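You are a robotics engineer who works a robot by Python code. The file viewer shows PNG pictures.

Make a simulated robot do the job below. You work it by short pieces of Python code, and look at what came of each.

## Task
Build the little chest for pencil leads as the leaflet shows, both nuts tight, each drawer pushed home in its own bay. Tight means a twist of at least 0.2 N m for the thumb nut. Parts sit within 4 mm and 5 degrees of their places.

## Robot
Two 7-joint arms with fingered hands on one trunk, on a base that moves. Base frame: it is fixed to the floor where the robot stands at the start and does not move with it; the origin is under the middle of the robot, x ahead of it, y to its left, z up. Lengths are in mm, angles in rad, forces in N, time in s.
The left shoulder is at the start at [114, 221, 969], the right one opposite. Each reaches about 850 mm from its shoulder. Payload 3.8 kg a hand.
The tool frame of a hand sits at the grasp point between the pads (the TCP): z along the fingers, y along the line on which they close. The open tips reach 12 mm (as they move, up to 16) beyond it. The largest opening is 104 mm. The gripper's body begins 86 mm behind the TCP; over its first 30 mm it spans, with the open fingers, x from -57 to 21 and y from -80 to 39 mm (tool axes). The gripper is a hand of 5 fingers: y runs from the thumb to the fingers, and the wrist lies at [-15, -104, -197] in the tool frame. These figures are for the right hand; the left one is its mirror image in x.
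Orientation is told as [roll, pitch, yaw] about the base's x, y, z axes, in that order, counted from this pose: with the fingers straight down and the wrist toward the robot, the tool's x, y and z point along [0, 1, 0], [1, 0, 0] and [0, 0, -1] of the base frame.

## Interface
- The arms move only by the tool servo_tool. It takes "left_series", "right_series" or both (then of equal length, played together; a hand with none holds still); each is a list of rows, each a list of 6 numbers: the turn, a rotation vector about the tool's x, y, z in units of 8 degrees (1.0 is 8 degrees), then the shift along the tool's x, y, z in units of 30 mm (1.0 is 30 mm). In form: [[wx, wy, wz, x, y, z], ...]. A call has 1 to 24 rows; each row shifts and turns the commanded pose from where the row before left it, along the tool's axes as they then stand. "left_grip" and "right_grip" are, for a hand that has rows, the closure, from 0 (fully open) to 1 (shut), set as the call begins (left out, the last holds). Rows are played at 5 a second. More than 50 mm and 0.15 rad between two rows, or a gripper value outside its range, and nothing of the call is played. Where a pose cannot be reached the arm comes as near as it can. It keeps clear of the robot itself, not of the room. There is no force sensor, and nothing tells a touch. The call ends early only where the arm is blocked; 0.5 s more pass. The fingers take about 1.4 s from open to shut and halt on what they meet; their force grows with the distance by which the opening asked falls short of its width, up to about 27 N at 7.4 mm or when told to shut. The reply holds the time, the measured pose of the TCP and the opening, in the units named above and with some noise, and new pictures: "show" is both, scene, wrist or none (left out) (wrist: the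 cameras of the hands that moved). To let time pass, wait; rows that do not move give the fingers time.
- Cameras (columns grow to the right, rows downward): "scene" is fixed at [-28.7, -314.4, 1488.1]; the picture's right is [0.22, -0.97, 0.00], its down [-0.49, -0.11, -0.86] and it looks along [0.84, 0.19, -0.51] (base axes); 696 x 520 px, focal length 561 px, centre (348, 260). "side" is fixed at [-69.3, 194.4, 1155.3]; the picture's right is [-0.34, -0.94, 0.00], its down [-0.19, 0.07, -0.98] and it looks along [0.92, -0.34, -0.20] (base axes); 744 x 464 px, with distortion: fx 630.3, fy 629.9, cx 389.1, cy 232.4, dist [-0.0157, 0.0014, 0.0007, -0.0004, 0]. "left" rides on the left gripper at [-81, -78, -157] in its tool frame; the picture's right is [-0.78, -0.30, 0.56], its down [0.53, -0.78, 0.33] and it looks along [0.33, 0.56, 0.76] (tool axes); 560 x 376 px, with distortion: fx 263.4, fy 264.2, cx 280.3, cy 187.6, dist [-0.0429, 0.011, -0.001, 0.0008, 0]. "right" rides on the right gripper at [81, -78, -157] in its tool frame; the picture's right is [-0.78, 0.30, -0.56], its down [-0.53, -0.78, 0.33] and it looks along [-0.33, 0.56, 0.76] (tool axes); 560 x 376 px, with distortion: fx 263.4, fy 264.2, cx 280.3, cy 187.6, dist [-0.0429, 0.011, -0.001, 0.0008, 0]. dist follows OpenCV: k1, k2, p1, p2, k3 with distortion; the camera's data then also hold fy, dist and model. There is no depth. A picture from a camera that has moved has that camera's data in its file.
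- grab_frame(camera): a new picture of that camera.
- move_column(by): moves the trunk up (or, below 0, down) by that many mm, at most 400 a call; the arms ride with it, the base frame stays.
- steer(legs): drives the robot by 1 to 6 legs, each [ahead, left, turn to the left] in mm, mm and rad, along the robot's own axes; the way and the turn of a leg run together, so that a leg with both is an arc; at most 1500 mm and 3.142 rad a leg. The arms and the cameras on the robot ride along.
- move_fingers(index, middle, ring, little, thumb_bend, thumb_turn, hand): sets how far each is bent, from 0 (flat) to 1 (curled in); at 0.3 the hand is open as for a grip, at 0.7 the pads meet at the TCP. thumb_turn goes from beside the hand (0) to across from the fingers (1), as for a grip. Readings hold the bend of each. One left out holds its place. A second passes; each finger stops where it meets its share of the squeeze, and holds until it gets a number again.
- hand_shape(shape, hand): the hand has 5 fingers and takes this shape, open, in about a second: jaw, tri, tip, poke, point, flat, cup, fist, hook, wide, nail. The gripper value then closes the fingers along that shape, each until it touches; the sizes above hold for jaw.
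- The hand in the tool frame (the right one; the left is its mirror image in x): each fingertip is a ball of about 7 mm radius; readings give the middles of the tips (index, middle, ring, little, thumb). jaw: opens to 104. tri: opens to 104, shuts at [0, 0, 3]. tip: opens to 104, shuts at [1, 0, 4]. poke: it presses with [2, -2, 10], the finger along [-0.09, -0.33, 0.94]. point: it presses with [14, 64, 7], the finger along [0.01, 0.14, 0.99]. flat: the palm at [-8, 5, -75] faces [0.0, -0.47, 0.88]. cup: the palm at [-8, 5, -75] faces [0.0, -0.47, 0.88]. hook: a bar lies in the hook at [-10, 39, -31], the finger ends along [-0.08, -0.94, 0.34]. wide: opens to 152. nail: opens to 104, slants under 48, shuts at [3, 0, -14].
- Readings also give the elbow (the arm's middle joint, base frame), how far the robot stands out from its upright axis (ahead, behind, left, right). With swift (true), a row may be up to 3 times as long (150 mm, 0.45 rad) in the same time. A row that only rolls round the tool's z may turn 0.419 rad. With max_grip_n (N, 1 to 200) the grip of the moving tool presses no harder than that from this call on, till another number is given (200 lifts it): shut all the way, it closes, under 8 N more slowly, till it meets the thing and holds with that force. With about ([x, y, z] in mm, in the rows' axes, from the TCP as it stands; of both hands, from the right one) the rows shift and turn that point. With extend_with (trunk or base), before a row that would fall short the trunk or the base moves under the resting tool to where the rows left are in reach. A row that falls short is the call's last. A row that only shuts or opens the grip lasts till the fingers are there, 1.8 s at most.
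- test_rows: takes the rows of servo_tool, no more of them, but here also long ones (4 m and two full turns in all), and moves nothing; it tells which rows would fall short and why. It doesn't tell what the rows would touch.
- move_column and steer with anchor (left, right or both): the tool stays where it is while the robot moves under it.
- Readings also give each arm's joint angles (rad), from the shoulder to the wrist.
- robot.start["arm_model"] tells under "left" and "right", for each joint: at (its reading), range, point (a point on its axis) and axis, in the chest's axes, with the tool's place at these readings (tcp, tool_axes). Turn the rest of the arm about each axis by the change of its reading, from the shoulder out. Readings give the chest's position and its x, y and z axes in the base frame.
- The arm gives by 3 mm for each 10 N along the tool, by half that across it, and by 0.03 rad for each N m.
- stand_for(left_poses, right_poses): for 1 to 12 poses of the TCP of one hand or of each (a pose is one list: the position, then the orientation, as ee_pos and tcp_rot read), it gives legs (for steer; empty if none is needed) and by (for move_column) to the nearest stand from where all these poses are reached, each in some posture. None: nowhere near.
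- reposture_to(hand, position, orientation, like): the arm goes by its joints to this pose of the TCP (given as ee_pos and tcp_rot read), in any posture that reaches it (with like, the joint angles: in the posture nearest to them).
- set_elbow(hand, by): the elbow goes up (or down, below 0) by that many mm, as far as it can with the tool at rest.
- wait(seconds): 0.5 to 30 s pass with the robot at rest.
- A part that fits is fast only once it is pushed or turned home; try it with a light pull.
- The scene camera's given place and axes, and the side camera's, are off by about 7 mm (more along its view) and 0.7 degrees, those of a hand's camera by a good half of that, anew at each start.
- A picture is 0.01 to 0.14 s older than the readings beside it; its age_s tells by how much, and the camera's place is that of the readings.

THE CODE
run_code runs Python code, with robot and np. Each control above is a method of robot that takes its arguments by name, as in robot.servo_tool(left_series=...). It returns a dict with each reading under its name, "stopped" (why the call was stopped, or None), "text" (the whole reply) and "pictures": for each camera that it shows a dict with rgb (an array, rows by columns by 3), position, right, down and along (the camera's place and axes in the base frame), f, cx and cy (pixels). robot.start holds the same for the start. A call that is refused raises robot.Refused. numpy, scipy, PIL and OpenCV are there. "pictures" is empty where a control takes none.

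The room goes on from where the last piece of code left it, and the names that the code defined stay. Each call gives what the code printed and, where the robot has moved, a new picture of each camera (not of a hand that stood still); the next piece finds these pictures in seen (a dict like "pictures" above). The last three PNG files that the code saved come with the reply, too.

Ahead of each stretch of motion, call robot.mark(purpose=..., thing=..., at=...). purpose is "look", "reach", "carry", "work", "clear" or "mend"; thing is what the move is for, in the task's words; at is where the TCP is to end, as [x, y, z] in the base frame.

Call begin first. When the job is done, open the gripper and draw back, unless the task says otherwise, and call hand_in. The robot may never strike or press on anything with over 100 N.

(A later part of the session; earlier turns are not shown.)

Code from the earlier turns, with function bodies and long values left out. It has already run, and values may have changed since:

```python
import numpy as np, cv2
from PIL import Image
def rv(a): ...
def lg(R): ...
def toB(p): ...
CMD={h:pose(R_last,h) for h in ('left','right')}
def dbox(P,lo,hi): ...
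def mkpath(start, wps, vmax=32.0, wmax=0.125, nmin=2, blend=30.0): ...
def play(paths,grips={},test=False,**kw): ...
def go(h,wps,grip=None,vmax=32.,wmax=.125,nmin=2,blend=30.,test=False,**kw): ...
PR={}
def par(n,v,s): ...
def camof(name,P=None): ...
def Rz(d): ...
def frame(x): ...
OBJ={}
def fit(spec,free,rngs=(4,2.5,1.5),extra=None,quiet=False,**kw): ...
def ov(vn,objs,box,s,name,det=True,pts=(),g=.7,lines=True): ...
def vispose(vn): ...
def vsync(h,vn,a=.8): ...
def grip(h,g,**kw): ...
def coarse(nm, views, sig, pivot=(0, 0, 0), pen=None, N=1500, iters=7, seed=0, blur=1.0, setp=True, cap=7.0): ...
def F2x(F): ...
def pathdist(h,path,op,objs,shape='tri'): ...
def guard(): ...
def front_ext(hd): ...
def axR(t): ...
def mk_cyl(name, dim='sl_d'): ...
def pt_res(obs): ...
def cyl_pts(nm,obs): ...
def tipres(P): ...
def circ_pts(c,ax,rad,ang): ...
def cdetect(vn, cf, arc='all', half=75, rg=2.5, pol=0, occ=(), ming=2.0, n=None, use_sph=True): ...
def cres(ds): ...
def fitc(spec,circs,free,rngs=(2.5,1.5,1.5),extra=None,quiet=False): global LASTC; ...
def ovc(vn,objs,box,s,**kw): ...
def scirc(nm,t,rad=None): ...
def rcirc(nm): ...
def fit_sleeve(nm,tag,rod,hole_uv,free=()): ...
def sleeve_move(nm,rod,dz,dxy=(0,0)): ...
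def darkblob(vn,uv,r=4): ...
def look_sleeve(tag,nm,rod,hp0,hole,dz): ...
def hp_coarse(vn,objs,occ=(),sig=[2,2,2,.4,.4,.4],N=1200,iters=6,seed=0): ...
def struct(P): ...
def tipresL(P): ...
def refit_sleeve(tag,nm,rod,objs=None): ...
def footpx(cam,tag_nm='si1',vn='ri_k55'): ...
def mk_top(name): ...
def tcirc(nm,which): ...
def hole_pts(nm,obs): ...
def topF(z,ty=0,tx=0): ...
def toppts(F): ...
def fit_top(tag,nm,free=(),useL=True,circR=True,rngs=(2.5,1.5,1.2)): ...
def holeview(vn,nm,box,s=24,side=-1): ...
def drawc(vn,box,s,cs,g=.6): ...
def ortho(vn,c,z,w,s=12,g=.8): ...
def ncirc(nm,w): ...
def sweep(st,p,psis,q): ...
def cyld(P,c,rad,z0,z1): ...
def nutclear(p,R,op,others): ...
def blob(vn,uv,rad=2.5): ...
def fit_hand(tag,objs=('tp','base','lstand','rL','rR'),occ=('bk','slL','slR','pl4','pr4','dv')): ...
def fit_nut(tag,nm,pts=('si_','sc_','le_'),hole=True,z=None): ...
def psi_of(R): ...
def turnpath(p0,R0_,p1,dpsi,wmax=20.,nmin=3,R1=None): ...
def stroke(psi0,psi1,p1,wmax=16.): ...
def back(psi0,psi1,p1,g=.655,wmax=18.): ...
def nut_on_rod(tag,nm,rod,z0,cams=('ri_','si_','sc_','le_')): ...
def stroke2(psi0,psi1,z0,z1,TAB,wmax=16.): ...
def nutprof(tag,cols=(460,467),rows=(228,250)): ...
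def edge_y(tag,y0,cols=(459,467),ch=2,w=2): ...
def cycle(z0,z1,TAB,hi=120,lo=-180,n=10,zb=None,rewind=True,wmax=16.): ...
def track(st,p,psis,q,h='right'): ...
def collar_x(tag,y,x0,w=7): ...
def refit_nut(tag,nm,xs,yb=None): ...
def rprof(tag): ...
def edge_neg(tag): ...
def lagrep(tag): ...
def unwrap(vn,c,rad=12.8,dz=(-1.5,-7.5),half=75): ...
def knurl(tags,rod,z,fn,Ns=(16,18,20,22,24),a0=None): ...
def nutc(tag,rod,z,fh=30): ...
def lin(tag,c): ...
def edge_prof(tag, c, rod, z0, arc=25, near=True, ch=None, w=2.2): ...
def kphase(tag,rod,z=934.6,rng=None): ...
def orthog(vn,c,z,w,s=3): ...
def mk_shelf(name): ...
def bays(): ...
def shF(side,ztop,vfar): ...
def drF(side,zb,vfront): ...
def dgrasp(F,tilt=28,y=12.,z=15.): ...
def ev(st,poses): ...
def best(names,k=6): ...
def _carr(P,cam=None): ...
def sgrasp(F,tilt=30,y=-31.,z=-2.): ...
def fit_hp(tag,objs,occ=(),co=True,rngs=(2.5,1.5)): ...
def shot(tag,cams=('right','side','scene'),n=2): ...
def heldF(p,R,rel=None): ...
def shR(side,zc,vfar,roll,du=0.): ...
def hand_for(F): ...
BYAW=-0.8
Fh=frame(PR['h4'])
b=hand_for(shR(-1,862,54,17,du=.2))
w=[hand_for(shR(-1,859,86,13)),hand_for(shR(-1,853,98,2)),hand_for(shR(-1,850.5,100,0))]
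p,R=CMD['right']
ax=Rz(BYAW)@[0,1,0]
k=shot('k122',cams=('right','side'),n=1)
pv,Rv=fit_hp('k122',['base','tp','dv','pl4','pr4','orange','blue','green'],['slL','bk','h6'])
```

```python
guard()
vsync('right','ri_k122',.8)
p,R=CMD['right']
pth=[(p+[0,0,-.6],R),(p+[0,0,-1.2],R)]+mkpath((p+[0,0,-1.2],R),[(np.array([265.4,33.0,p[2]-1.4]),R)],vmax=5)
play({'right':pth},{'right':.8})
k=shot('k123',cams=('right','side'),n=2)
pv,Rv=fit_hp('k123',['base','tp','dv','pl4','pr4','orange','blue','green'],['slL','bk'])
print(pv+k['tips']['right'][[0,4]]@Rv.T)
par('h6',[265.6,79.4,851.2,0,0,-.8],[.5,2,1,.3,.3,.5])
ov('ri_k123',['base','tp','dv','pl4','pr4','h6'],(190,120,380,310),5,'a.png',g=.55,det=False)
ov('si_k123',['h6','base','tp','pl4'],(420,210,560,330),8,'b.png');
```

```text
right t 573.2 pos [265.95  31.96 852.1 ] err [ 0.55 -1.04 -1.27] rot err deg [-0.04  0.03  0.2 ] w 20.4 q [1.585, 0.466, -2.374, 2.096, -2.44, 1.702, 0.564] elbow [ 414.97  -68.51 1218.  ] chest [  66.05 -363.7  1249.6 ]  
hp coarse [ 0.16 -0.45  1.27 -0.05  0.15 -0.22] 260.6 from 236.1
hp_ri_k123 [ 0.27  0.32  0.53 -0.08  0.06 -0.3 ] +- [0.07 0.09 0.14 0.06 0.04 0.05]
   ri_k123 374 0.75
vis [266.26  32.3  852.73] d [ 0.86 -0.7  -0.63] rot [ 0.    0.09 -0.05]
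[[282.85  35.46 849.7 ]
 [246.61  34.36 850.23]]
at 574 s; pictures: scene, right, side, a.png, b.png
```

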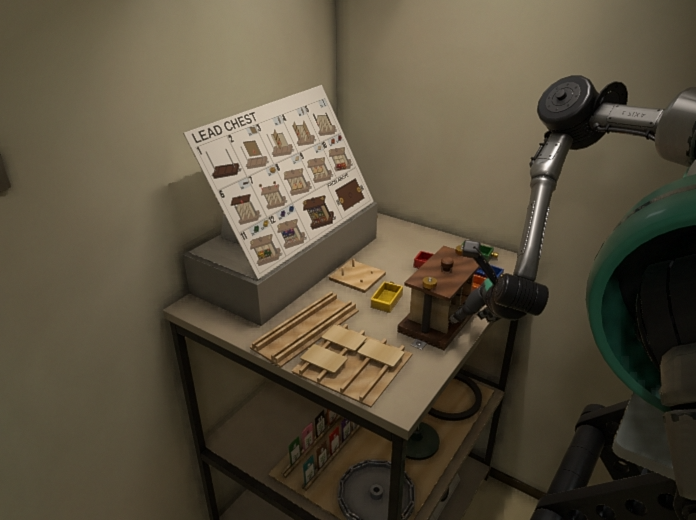

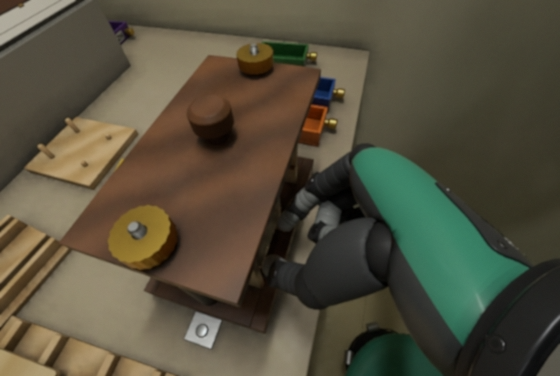

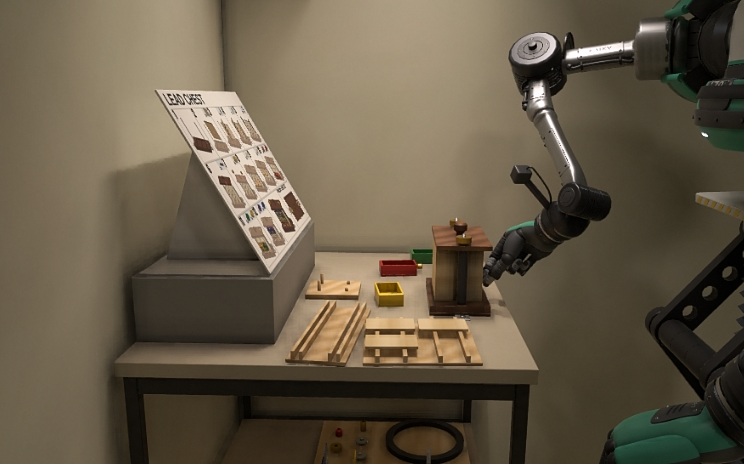

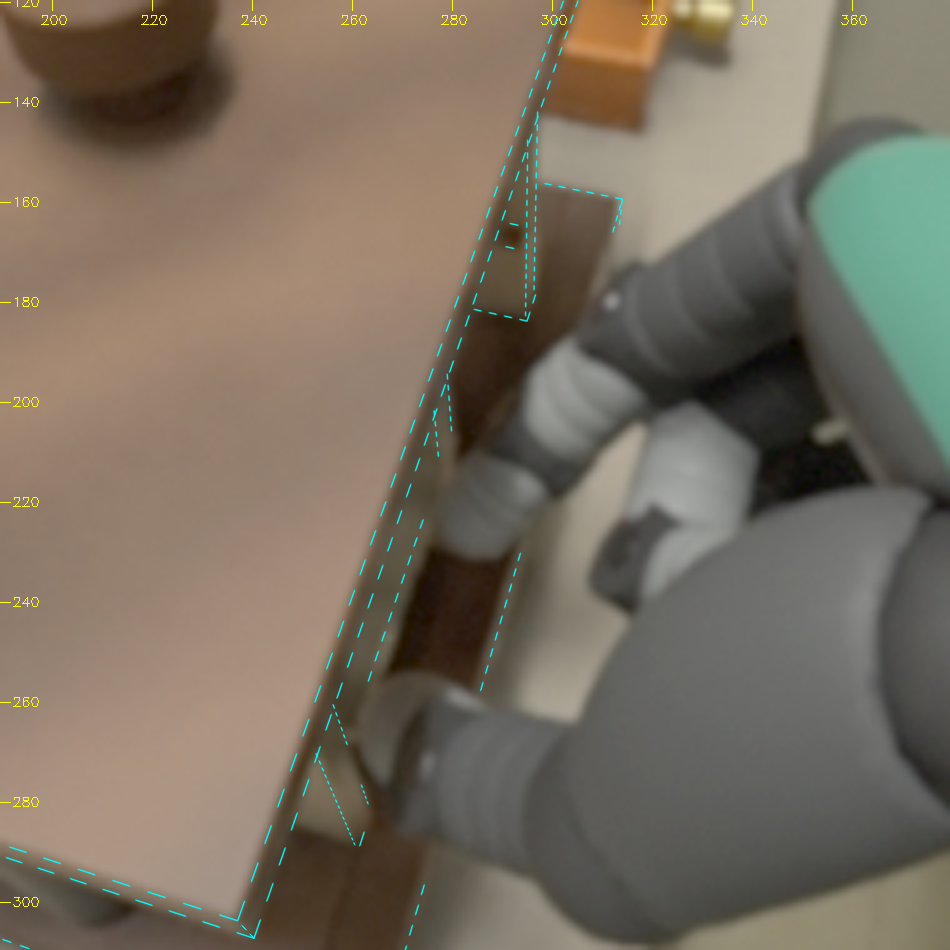

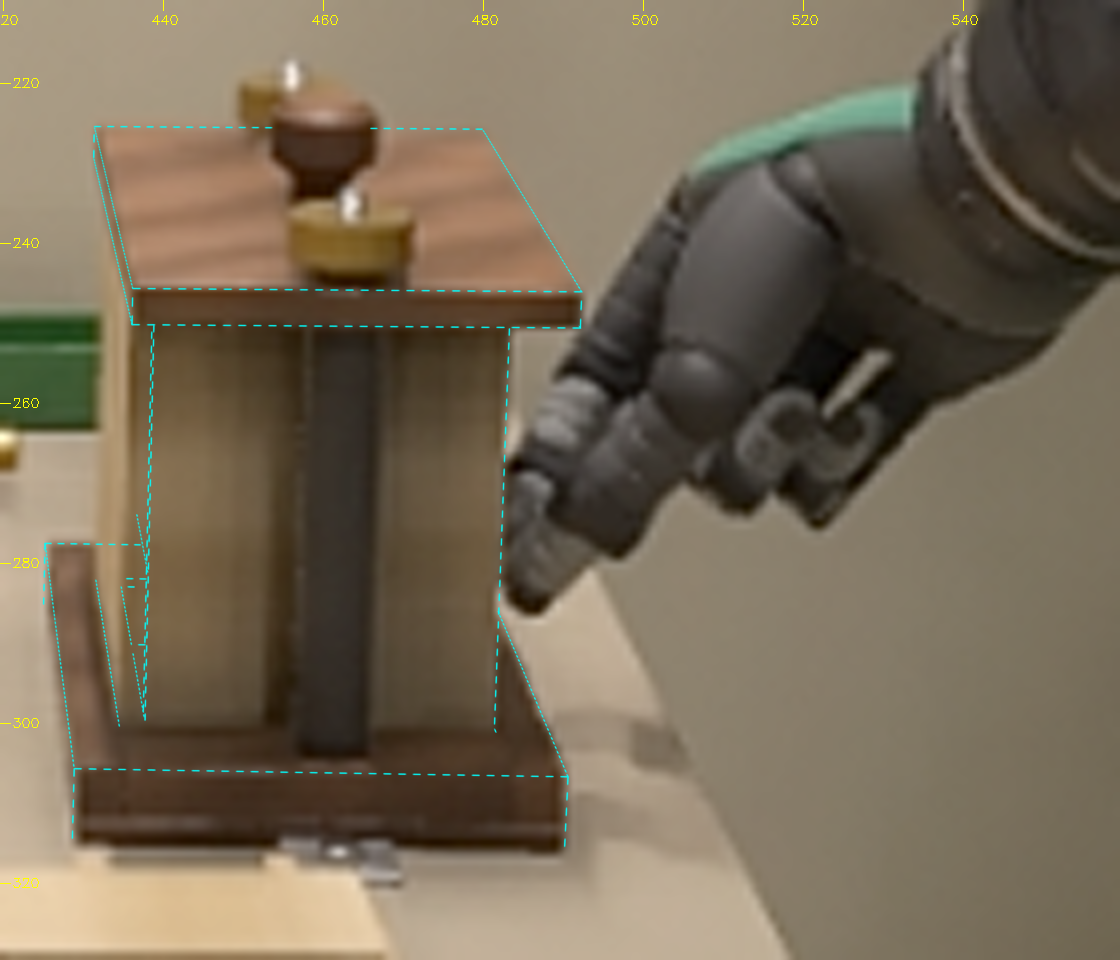

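```python
guard()
p,R=CMD['right']
go('right',[(p+ax*2.5,R)],vmax=2)
k=shot('k124',cams=('right','side'),n=1)
pv,Rv=fit_hp('k124',['base','tp','dv','pl4','pr4','orange','blue','green'],['slL','bk'])
print(pv+k['tips']['right'][[0,4]]@Rv.T,k['tips']['right'][[0,4]],k123['tips']['right'][[0,4]])
a=ov('ri_k123',['base','tp','dv','pl4','pr4','h6'],(230,190,310,300),7,None,g=.5,det=False)
b=ov('ri_k124',['base','tp','dv','pl4','pr4','h6'],(230,190,310,300),7,None,g=.5,det=False)
Image.fromarray(np.hstack([a,b])).save('a.png')
```

```text
right t 574.9 pos [265.01  33.32 852.1 ] err [-0.42 -2.18 -1.27] rot err deg [0.08 0.03 0.2 ] w 20.1 q [1.587, 0.466, -2.372, 2.093, -2.438, 1.7, 0.56] elbow [ 414.29  -69.83 1220.5 ] chest [  65.97 -364.05 1249.6 ]  
hp coarse [ 0.74 -0.46  1.98 -0.07  0.19  0.02] 262.1 from 211.6
hp_ri_k124 [ 0.75  0.32  1.17 -0.09  0.09 -0.18] +- [0.07 0.09 0.14 0.06 0.04 0.05]
   ri_k124 375 0.73
vis [265.74  33.68 853.32] d [ 0.31 -1.82 -0.05] rot [-0.01  0.09  0.04]
[[282.32  36.86 850.29]
 [246.49  35.24 851.08]] [[  1.3  16.6   4.1]
 [ -0.8 -19.2   3. ]] [[  1.3  16.6   4.1]
 [ -0.6 -19.6   3.5]]
at 575 s; pictures: scene, side, a.png
```

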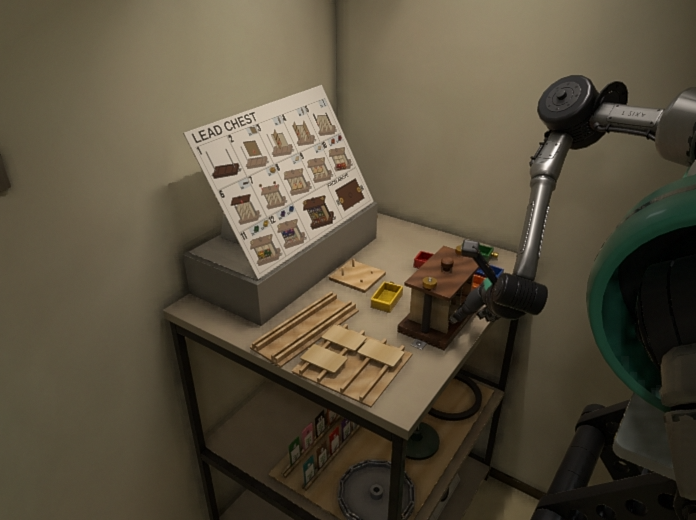

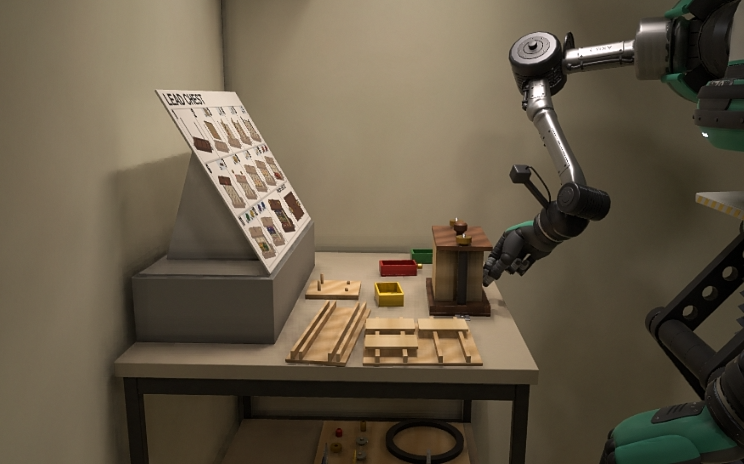

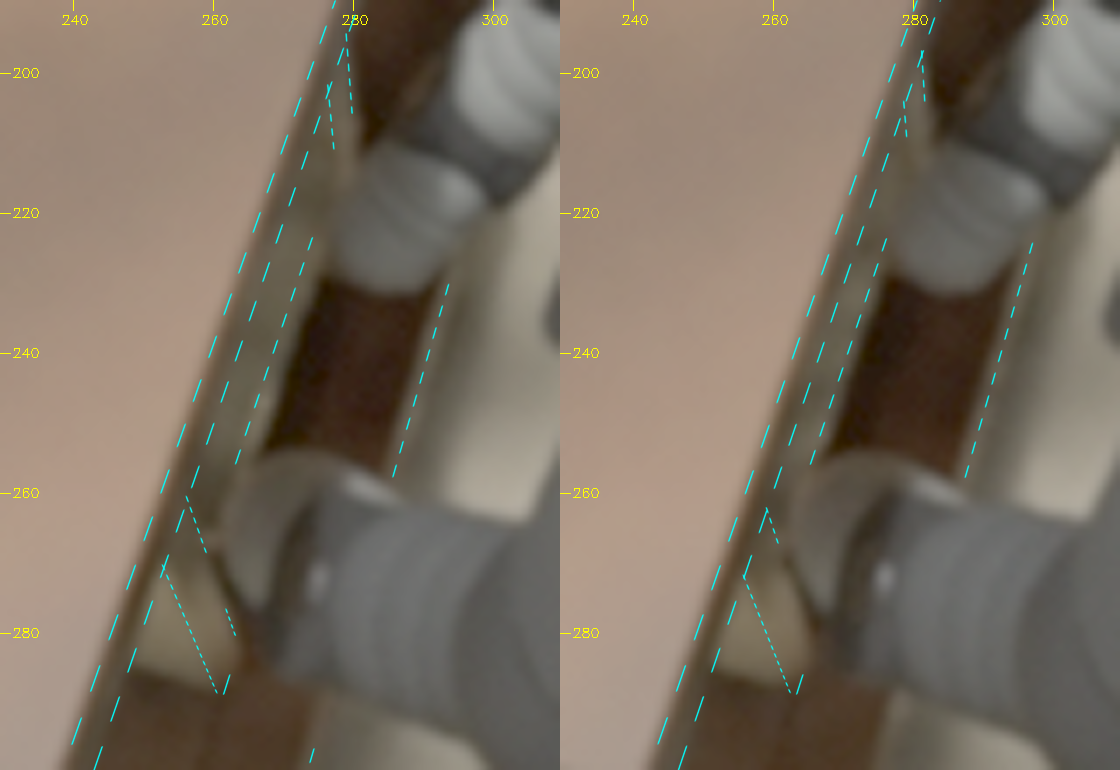

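```python
guard()
OBJ['s_LL']=mk_shelf('s_LL'); par('s_LL',[265.6,78.9,851.2,0,0,-.8],[.4,1.5,.7,.2,.2,.4])
CMD['right']=(CMD['right'][0]+[.3,-.5,0],CMD['right'][1])
p,R=CMD['right']
gA=sgrasp(frame(PR['shA']),y=-13.5); hov=(gA[0]+[0,0,20],gA[1])
w0=(p+[-6,-28,3],R)
pth=mkpath(w0,[(np.array([175,5,864.]),gA[1]),(np.array([124,60,856.]),gA[1]),hov],vmax=28,blend=35)
print(gA[0],pathdist('right',pth+[gA],53,['tp','pl4','dv','base','shA','shC','shD','carr'],'tip'))
robot.mark(purpose='clear',thing='first lower shelf',at=toB(w0[0]))
go('right',[w0],vmax=16)
k=shot('k125',cams=('right',),n=1)
play({'right':pth+[gA]},test=True)
pv,Rv=fit_hp('k125',['base','tp','dv','pl4','pr4','orange','blue','green'],['slL','bk','s_LL'])
ov('ri_k125',['base','tp','dv','pl4','pr4','s_LL'],(150,120,340,310),5,'a.png',g=.55,det=False);
```

```text
[121.21 103.14 821.39] {'tp': (22.1, 4), 'pl4': (25.5, 2), 'dv': (26.4, 0), 'base': (33.9, 0), 'shA': (4.0, 9), 'shC': (48.7, 9), 'shD': (50.4, 9), 'carr': (1.2, 9), 'table': (10.6, 9), 'chest': (4.7, 3)}
right t 576.5 pos [259.26   6.72 854.2 ] err [-0.47 -0.28 -2.17] rot err deg [ 0.13 -0.03  0.25] w 19.7 q [1.56, 0.454, -2.372, 2.159, -2.44, 1.765, 0.625] elbow [ 409.41  -67.92 1208.9 ] chest [  66.11 -363.57 1249.6 ]  
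every row is in reach
right fingertips at the last pose, as now bent (base frame): [[770.0, -218.0, 817.0], [739.0, -244.0, 856.0], [730.0, -260.0, 855.0], [725.0, -272.0, 856.0], [737.0, -207.0, 818.0]]
hp coarse [ 0.22 -0.18  1.67 -0.15  0.17 -0.2 ] 296.7 from 259.6
hp_ri_k125 [ 0.22  0.24  1.14 -0.14  0.06 -0.29] +- [0.08 0.09 0.15 0.05 0.04 0.05]
   ri_k125 542 0.67
vis [259.39   6.77 855.24] d [-0.34 -0.23 -1.13] rot [-0.01  0.03 -0.04]
at 577 s; pictures: scene, right, side, a.png
```

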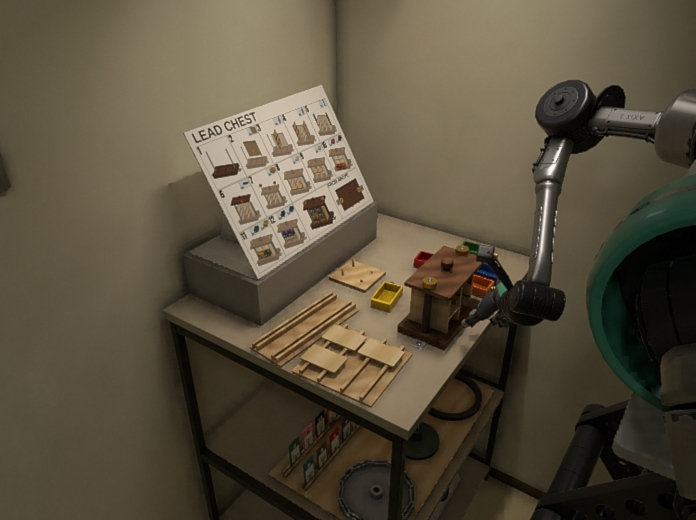

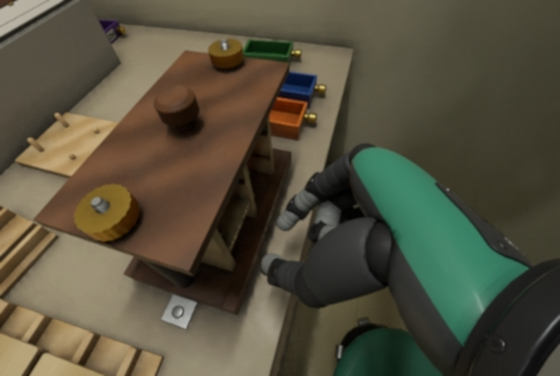

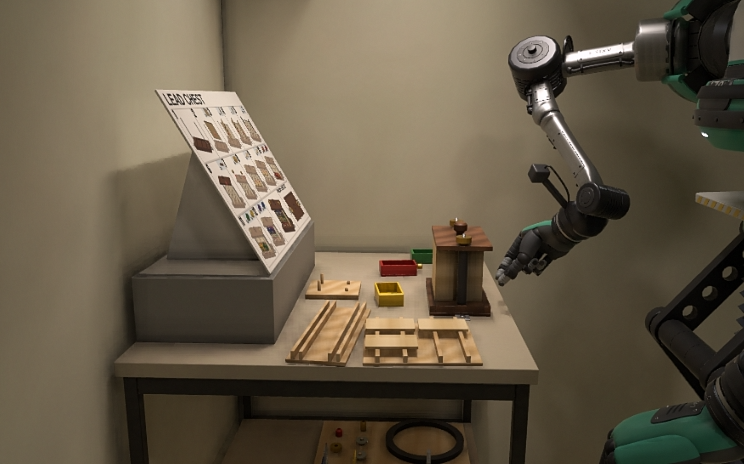

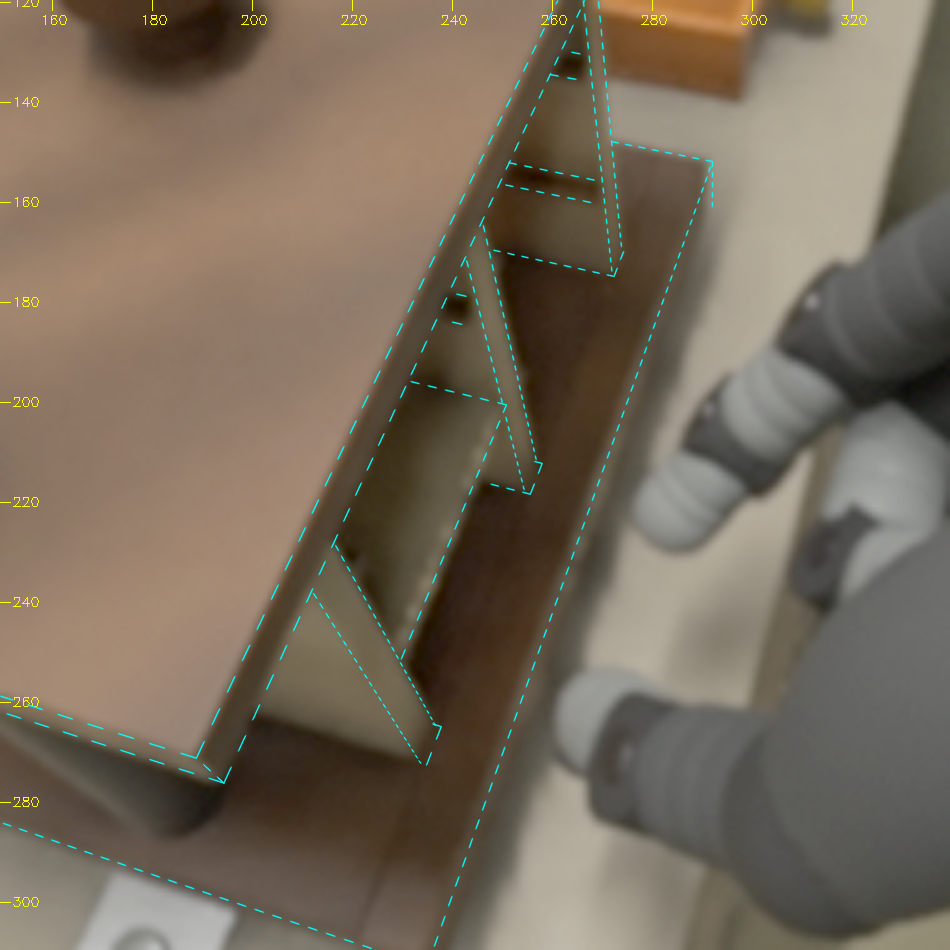

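```python
guard()
robot.mark(purpose='reach',thing='second lower shelf',at=toB(gA[0]))
hov=(gA[0]+[0,0,16],gA[1])
pth=mkpath(CMD['right'],[(np.array([175,0,864.]),gA[1]),(np.array([124,60,856.]),gA[1]),hov],vmax=28,blend=35)
play({'right':pth},{'right':.48})
k=shot('k126',cams=('right','side'))
pv,Rv=fit_hp('k126',['shA','shC','shD','base','tp'],['carr','pl4','slL'])
F=frame(PR['shA']); tips=pv+k['tips']['right'][[0,4]]@Rv.T
print((tips-F[0])@F[1])
ov('ri_k126',['shA','shC','shD','carr'],(150,150,350,330),5,'a.png')
ov('si_k126',['shA','shC','shD','carr'],(400,280,520,370),8,'b.png');
```

```text
right t 579.3 pos [121.25 102.88 835.9 ] err [ 0.04 -0.26 -1.49] rot err deg [-0.06 -0.24  0.01] w 52.4 q [1.447, 0.052, -2.138, 1.534, -2.199, 1.686, 0.236] elbow [ 290.08  -47.42 1182.8 ] chest [  65.89 -363.55 1249.6 ]  
hp coarse [ 0.42 -0.59  1.23 -0.04  0.1  -0.01] 201.7 from 176.7
hp_ri_k126 [ 0.42 -0.42  1.04 -0.13  0.05 -0.05] +- [0.06 0.05 0.08 0.05 0.07 0.03]
   ri_k126 426 0.51
vis [122.02 102.38 837.14] d [ 0.8  -0.76 -0.26] rot [-0.19 -0.22 -0.13]
[[ 35.19 -14.14  14.68]
 [-34.3  -14.32  14.  ]]
at 580 s; pictures: scene, right, side, a.png, b.png
```

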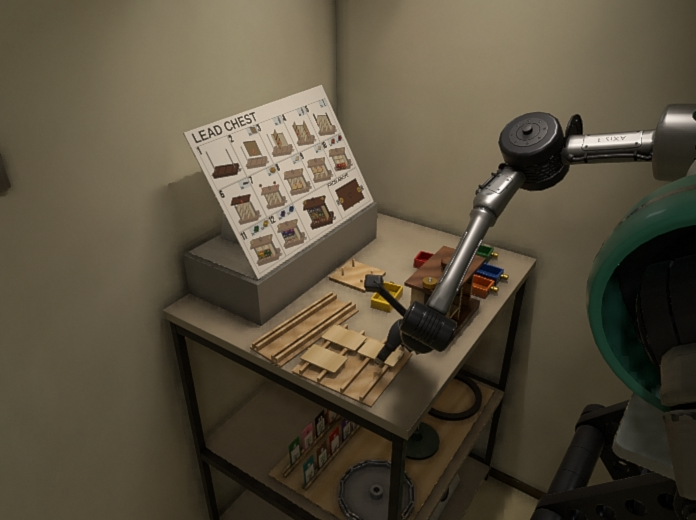

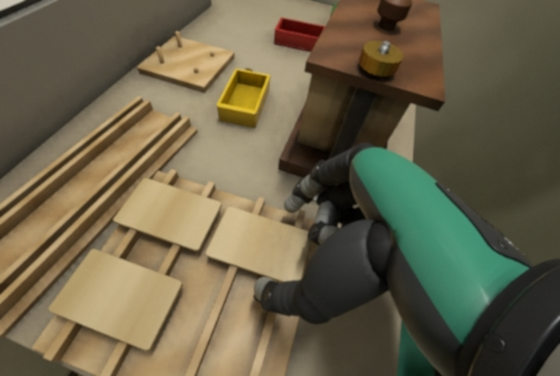

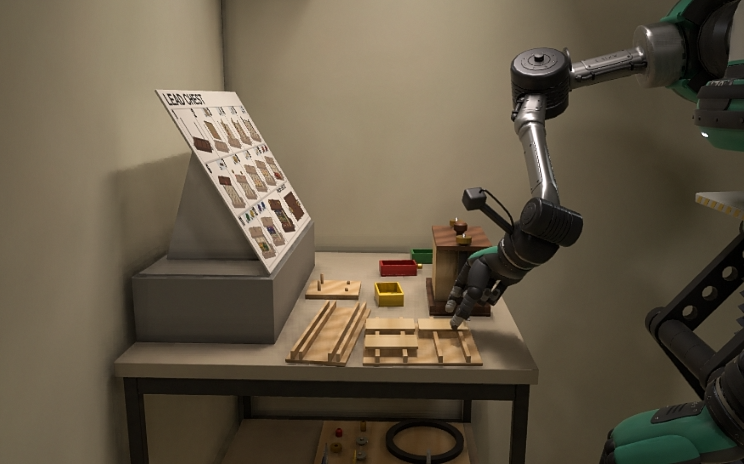

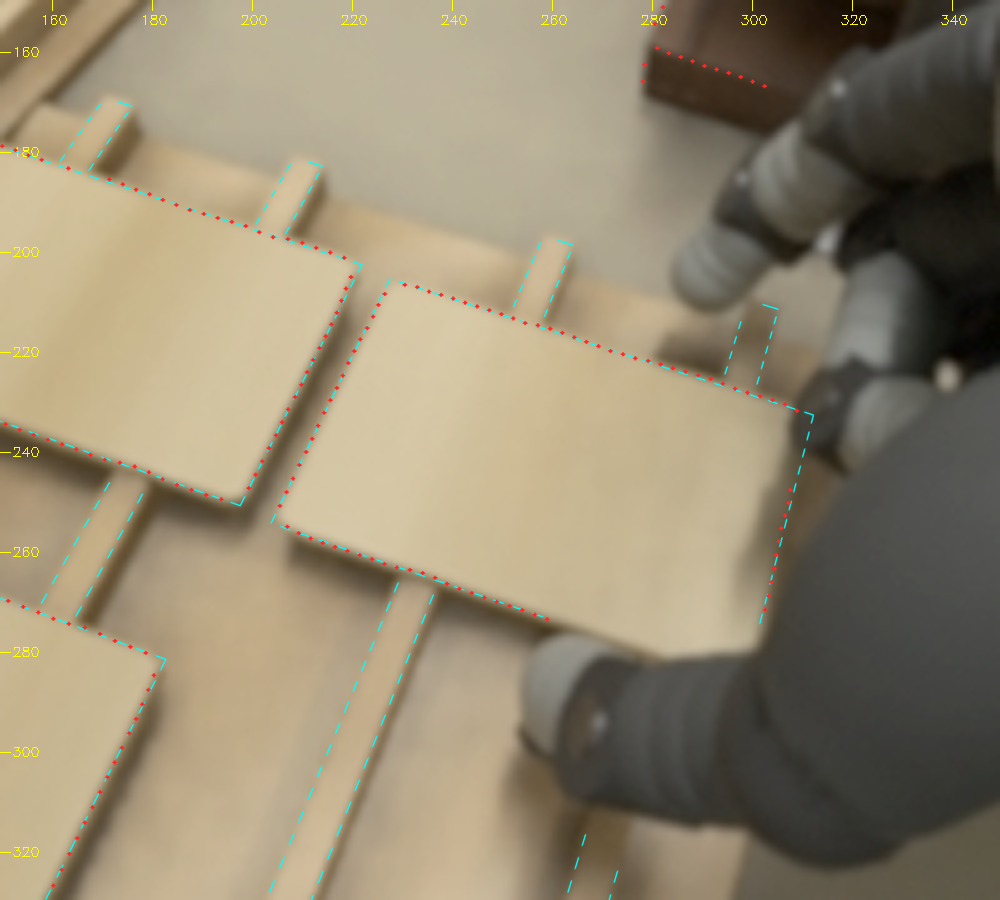

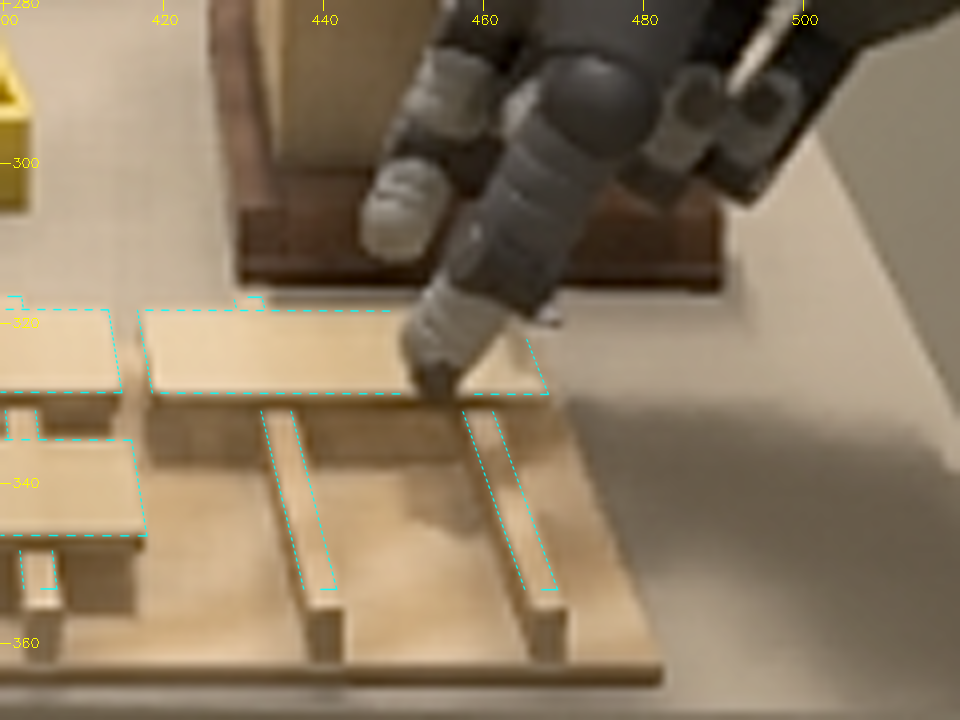

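```python
guard()
vsync('right','ri_k126',.8)
go('right',[(gA[0]+[.3,.2,.2],gA[1])],vmax=10)
grip('right',1.0,max_grip_n=8)
k=shot('k127',cams=('right','side'),n=1)
pv,Rv=fit_hp('k127',['shC','shD','base','tp'],['carr','pl4','slL','shA'])
par('h1',PR['shA'],[2,2,2,3,3,3])
fit({'ri_k127':(['h1'],[]),'si_k127':(['h1'],[])},['h1'],rngs=(3,2,1.5))
F=frame(PR['h1']); tips=pv+k['tips']['right'][[0,4]]@Rv.T
print((tips-F[0])@F[1])
ov('ri_k127',['h1','shC','shD'],(150,150,350,330),5,'a.png')
ov('si_k127',['h1','shC','shD'],(400,290,520,380),8,'b.png');
```

```text
right t 581.2 pos [120.98 104.17 821.1 ] err [-0.53  0.83 -0.49] rot err deg [-0.06 -0.3  -0.17] w 52.4 q [1.415, 0.035, -2.155, 1.487, -2.215, 1.662, 0.237] elbow [ 285.2  -51.8 1172.9] chest [  66.02 -363.61 1249.6 ]  
grip 40.6 [ -0.2  26.9   4.4  -9.5  -5.1 -51.9   0.3 -27.2   3.5] 
hp coarse [ 0.71 -0.74  0.44 -0.14  0.09  0.05] 168.0 from 151.1
hp_ri_k127 [ 0.63 -0.62  0.45 -0.14  0.03  0.03] +- [0.07 0.06 0.08 0.05 0.07 0.03]
   ri_k127 345 0.54
vis [121.58 103.48 821.35] d [ 0.07  0.15 -0.24] rot [-0.2  -0.28 -0.14]
h1 [120.59 118.31 820.41  -0.13   0.15   1.06] +- [0.13 0.12 0.2  0.6  0.33 0.34]
   ri_k127 82 0.78   si_k127 23 0.57
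[[ 27.63 -12.66  -2.8 ]
 [-26.48 -12.99  -2.16]]
at 583 s; pictures: scene, right, side, a.png, b.png
```

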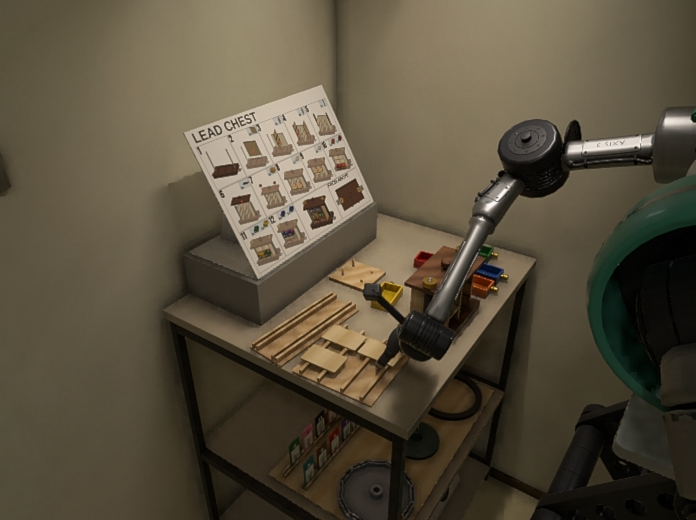

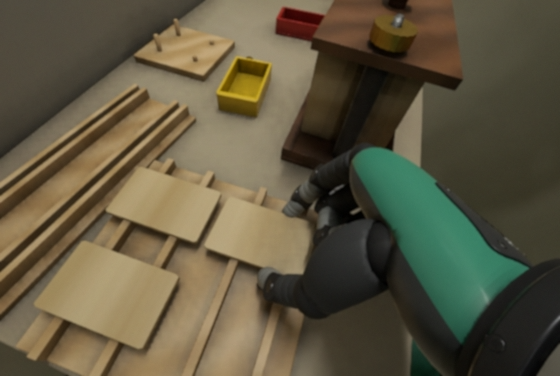

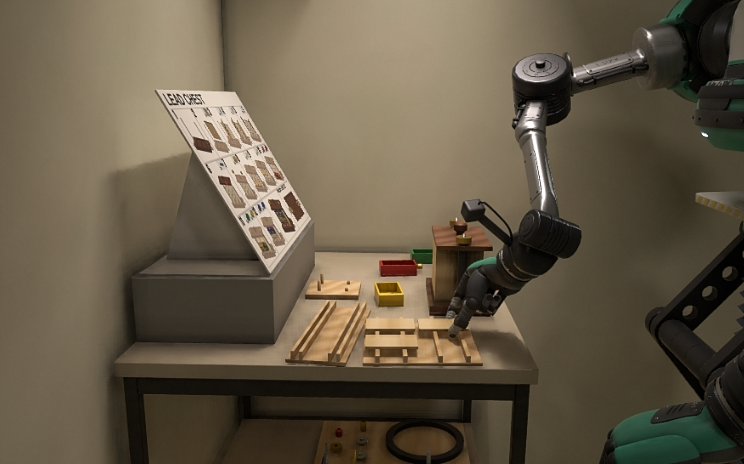

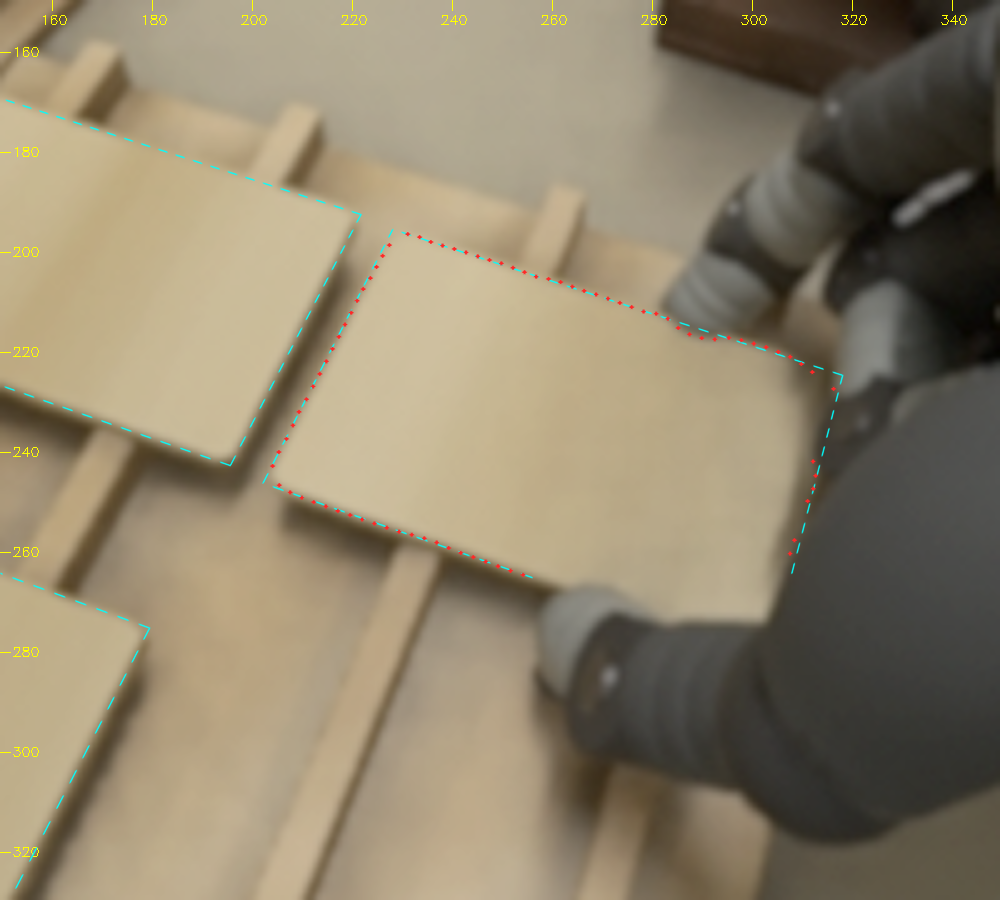

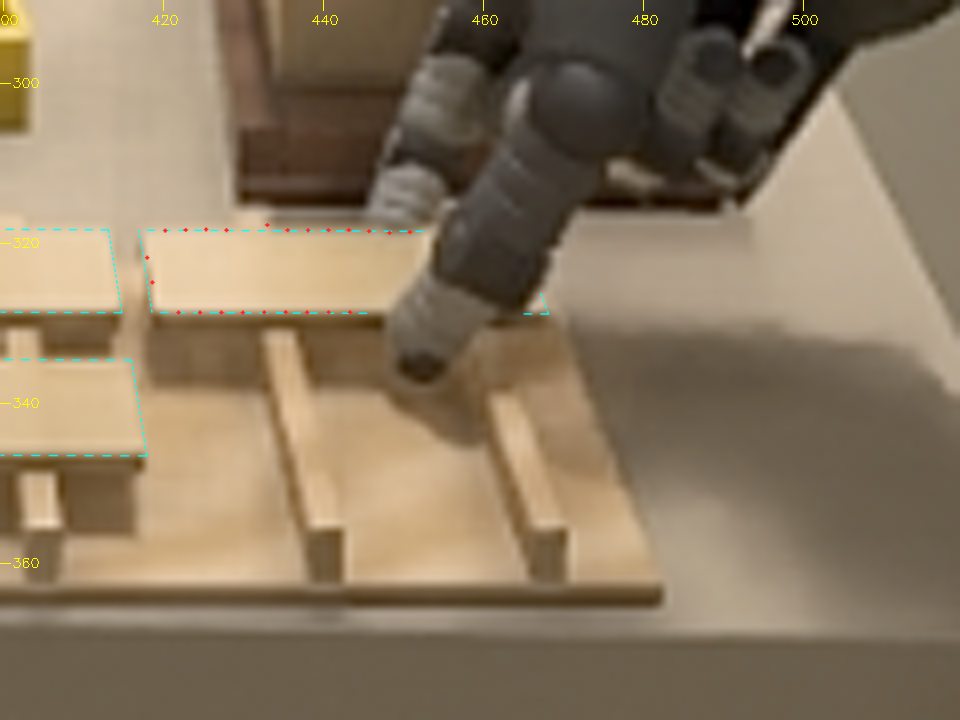

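```python
guard()
pv,Rv=vispose('ri_k127'); vsync('right','ri_k127',.8)
def sagged(F,deg,y):
    piv=F[0]+F[1]@[0,y,-2]; R=F[1]@rv([np.radians(-deg),0,0]); return piv+R@(F[1].T@(F[0]-piv)),R
Fh=sagged(frame(PR['h1']),2.,-12.8); REL=(Rv.T@(Fh[0]-pv),Rv.T@Fh[1])
a=hand_for(shR(1,862.5,33,18)); p,R=CMD['right']
Rm=R@rv(lg(R.T@a[1])*.45)
pth=mkpath(CMD['right'],[(p+[0,-4,26],R),(np.array([128,10,862.]),R),(np.array([190,-34,865.]),Rm),(np.array([a[0][0]-14,-32,a[0][2]]),a[1]),a],vmax=20,blend=25)
def shelfgap(pth,objs=('tp','pl4','dv','pr4','base','slL','shC')):
    out={}
    L=np.array([[x,y,z] for x in np.linspace(-22.5,22.5,7) for y in np.linspace(-37.1,37.1,9) for z in (0,-3)])
    for i,(p,R) in enumerate(pth):
        F=heldF(p,R); P=F[0]+L@F[1].T
        for n in objs:
            (a_,Ro),_,sol=OBJ[n](PR,camof('sd0')); d=min(float(dbox((P-a_)@Ro,lo,hi).min()) for lo,hi in sol)
            if d<out.get(n,(1e9,))[0]: out[n]=(round(d,1),i)
    return out
print(len(pth),a[0],shelfgap(pth),pathdist('right',pth,41,['tp','pl4','dv','base'],'tip'))
c=hand_for(shR(1,850.3,83,0)); print(c[0])
play({'right':pth+mkpath(a,[hand_for(shR(1,860,65,14)),c])},test=True);
```

```text
18 [317.56 -19.06 864.51] {'tp': (44.0, 17), 'pl4': (23.2, 13), 'dv': (8.9, 17), 'pr4': (8.5, 17), 'base': (35.4, 17), 'slL': (48.4, 8), 'shC': (8.5, 0)} {'tp': (41.0, 4), 'pl4': (63.5, 8), 'dv': (52.5, 17), 'base': (49.9, 0), 'table': (19.6, 0), 'chest': (34.7, 4)}
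[317.57  30.95 852.64]
every row is in reach
right fingertips at the last pose, as now bent (base frame): [[938.0, -358.0, 847.0], [895.0, -384.0, 894.0], [887.0, -399.0, 890.0], [882.0, -411.0, 889.0], [886.0, -339.0, 848.0]]
at 583 s; pictures: scene, side
```

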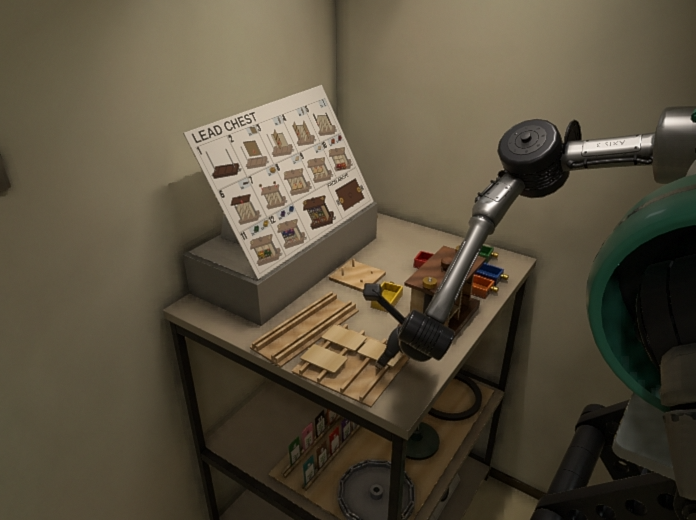

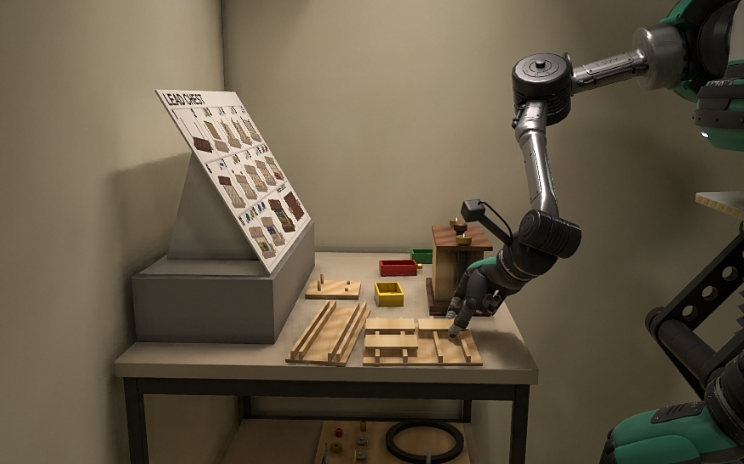

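```python
guard()
robot.mark(purpose='carry',thing='second lower shelf',at=toB(c[0]))
play({'right':pth})
def meas_shelf(tag,nm,piv,extra=(),sig=[1,1,1,3,2,2]):
    k=shot(tag)
    pv,Rv=fit_hp(tag,['base','tp','dv','pl4','pr4','orange','blue','green'],['slL','bk']+list(extra))
    OBJ[nm]=mk_shelf(nm); par(nm,F2x(heldF(pv,Rv)),[1.5,1.5,1,4,1,2]); print('pred',PR[nm])
    coarse(nm,{'ri_'+tag:['tp'],'si_'+tag:['pl4'],'sc_'+tag:['tp','pl4']},sig,pivot=(0,piv,-1.5))
    fit({'ri_'+tag:([nm],['tp']),'si_'+tag:([nm],['pl4']),'sc_'+tag:([nm],['tp','pl4'])},[nm],rngs=(2,1.5))
    F=frame(PR[nm]); print('tips',((pv+k['tips']['right'][[0,4]]@Rv.T)-F[0])@F[1])
    for x in (-22.5,22.5): print([(F[0]+F[1]@[x,37.1,z]).round(2) for z in (0,-3)])
    ov('ri_'+tag,['base','tp','dv','pl4','pr4',nm],(110,130,330,330),5,'a.png',g=.55)
    ov('si_'+tag,[nm,'base','tp','pl4'],(420,210,560,330),8,'b.png')
    return pv,Rv
pv,Rv=meas_shelf('k128','h2',-12.8,['s_LL'])
```

```text
right t 587.1 pos [316.92 -18.7  862.2 ] err [-0.64  0.36 -2.31] rot err deg [0.19 0.24 0.34] w 40.4 q [1.63, 1.054, -2.403, 2.402, -2.719, 1.445, 0.346] elbow [ 540.13 -181.11 1225.1 ] chest [  65.18 -363.07 1248.5 ]  
hp coarse [ 0.56  0.16  0.91 -0.39  0.13  0.02] 333.4 from 308.3
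hp_ri_k128 [ 0.68  0.4   0.47 -0.4   0.14  0.05] +- [0.07 0.06 0.12 0.05 0.03 0.03]
   ri_k128 632 0.61
vis [317.65 -18.6  862.37] d [ 0.1   0.46 -2.13] rot [-0.21  0.38  0.38]
pred [316.82  -3.65 861.74  -0.22  18.38  -0.45]
coarse h2 [-0.09 -0.24 -0.48 -1.05 -0.93 -0.05] 54.7 from 52.6
h2 [316.46  -3.81 861.08  -1.47  15.33   0.21] +- [0.1  0.1  0.23 0.58 0.37 0.27]
   ri_k128 91 0.79   si_k128 8 1.23   sc_k128 15 1.37
tips [[ 27.5  -12.61  -3.84]
 [-26.49 -12.61  -0.33]]
[array([294.5 ,  33.27, 866.09]), array([293.71,  33.2 , 863.19])]
[array([337.9 ,  33.28, 854.19]), array([337.11,  33.2 , 851.3 ])]
at 588 s; pictures: scene, right, side, a.png, b.png
```

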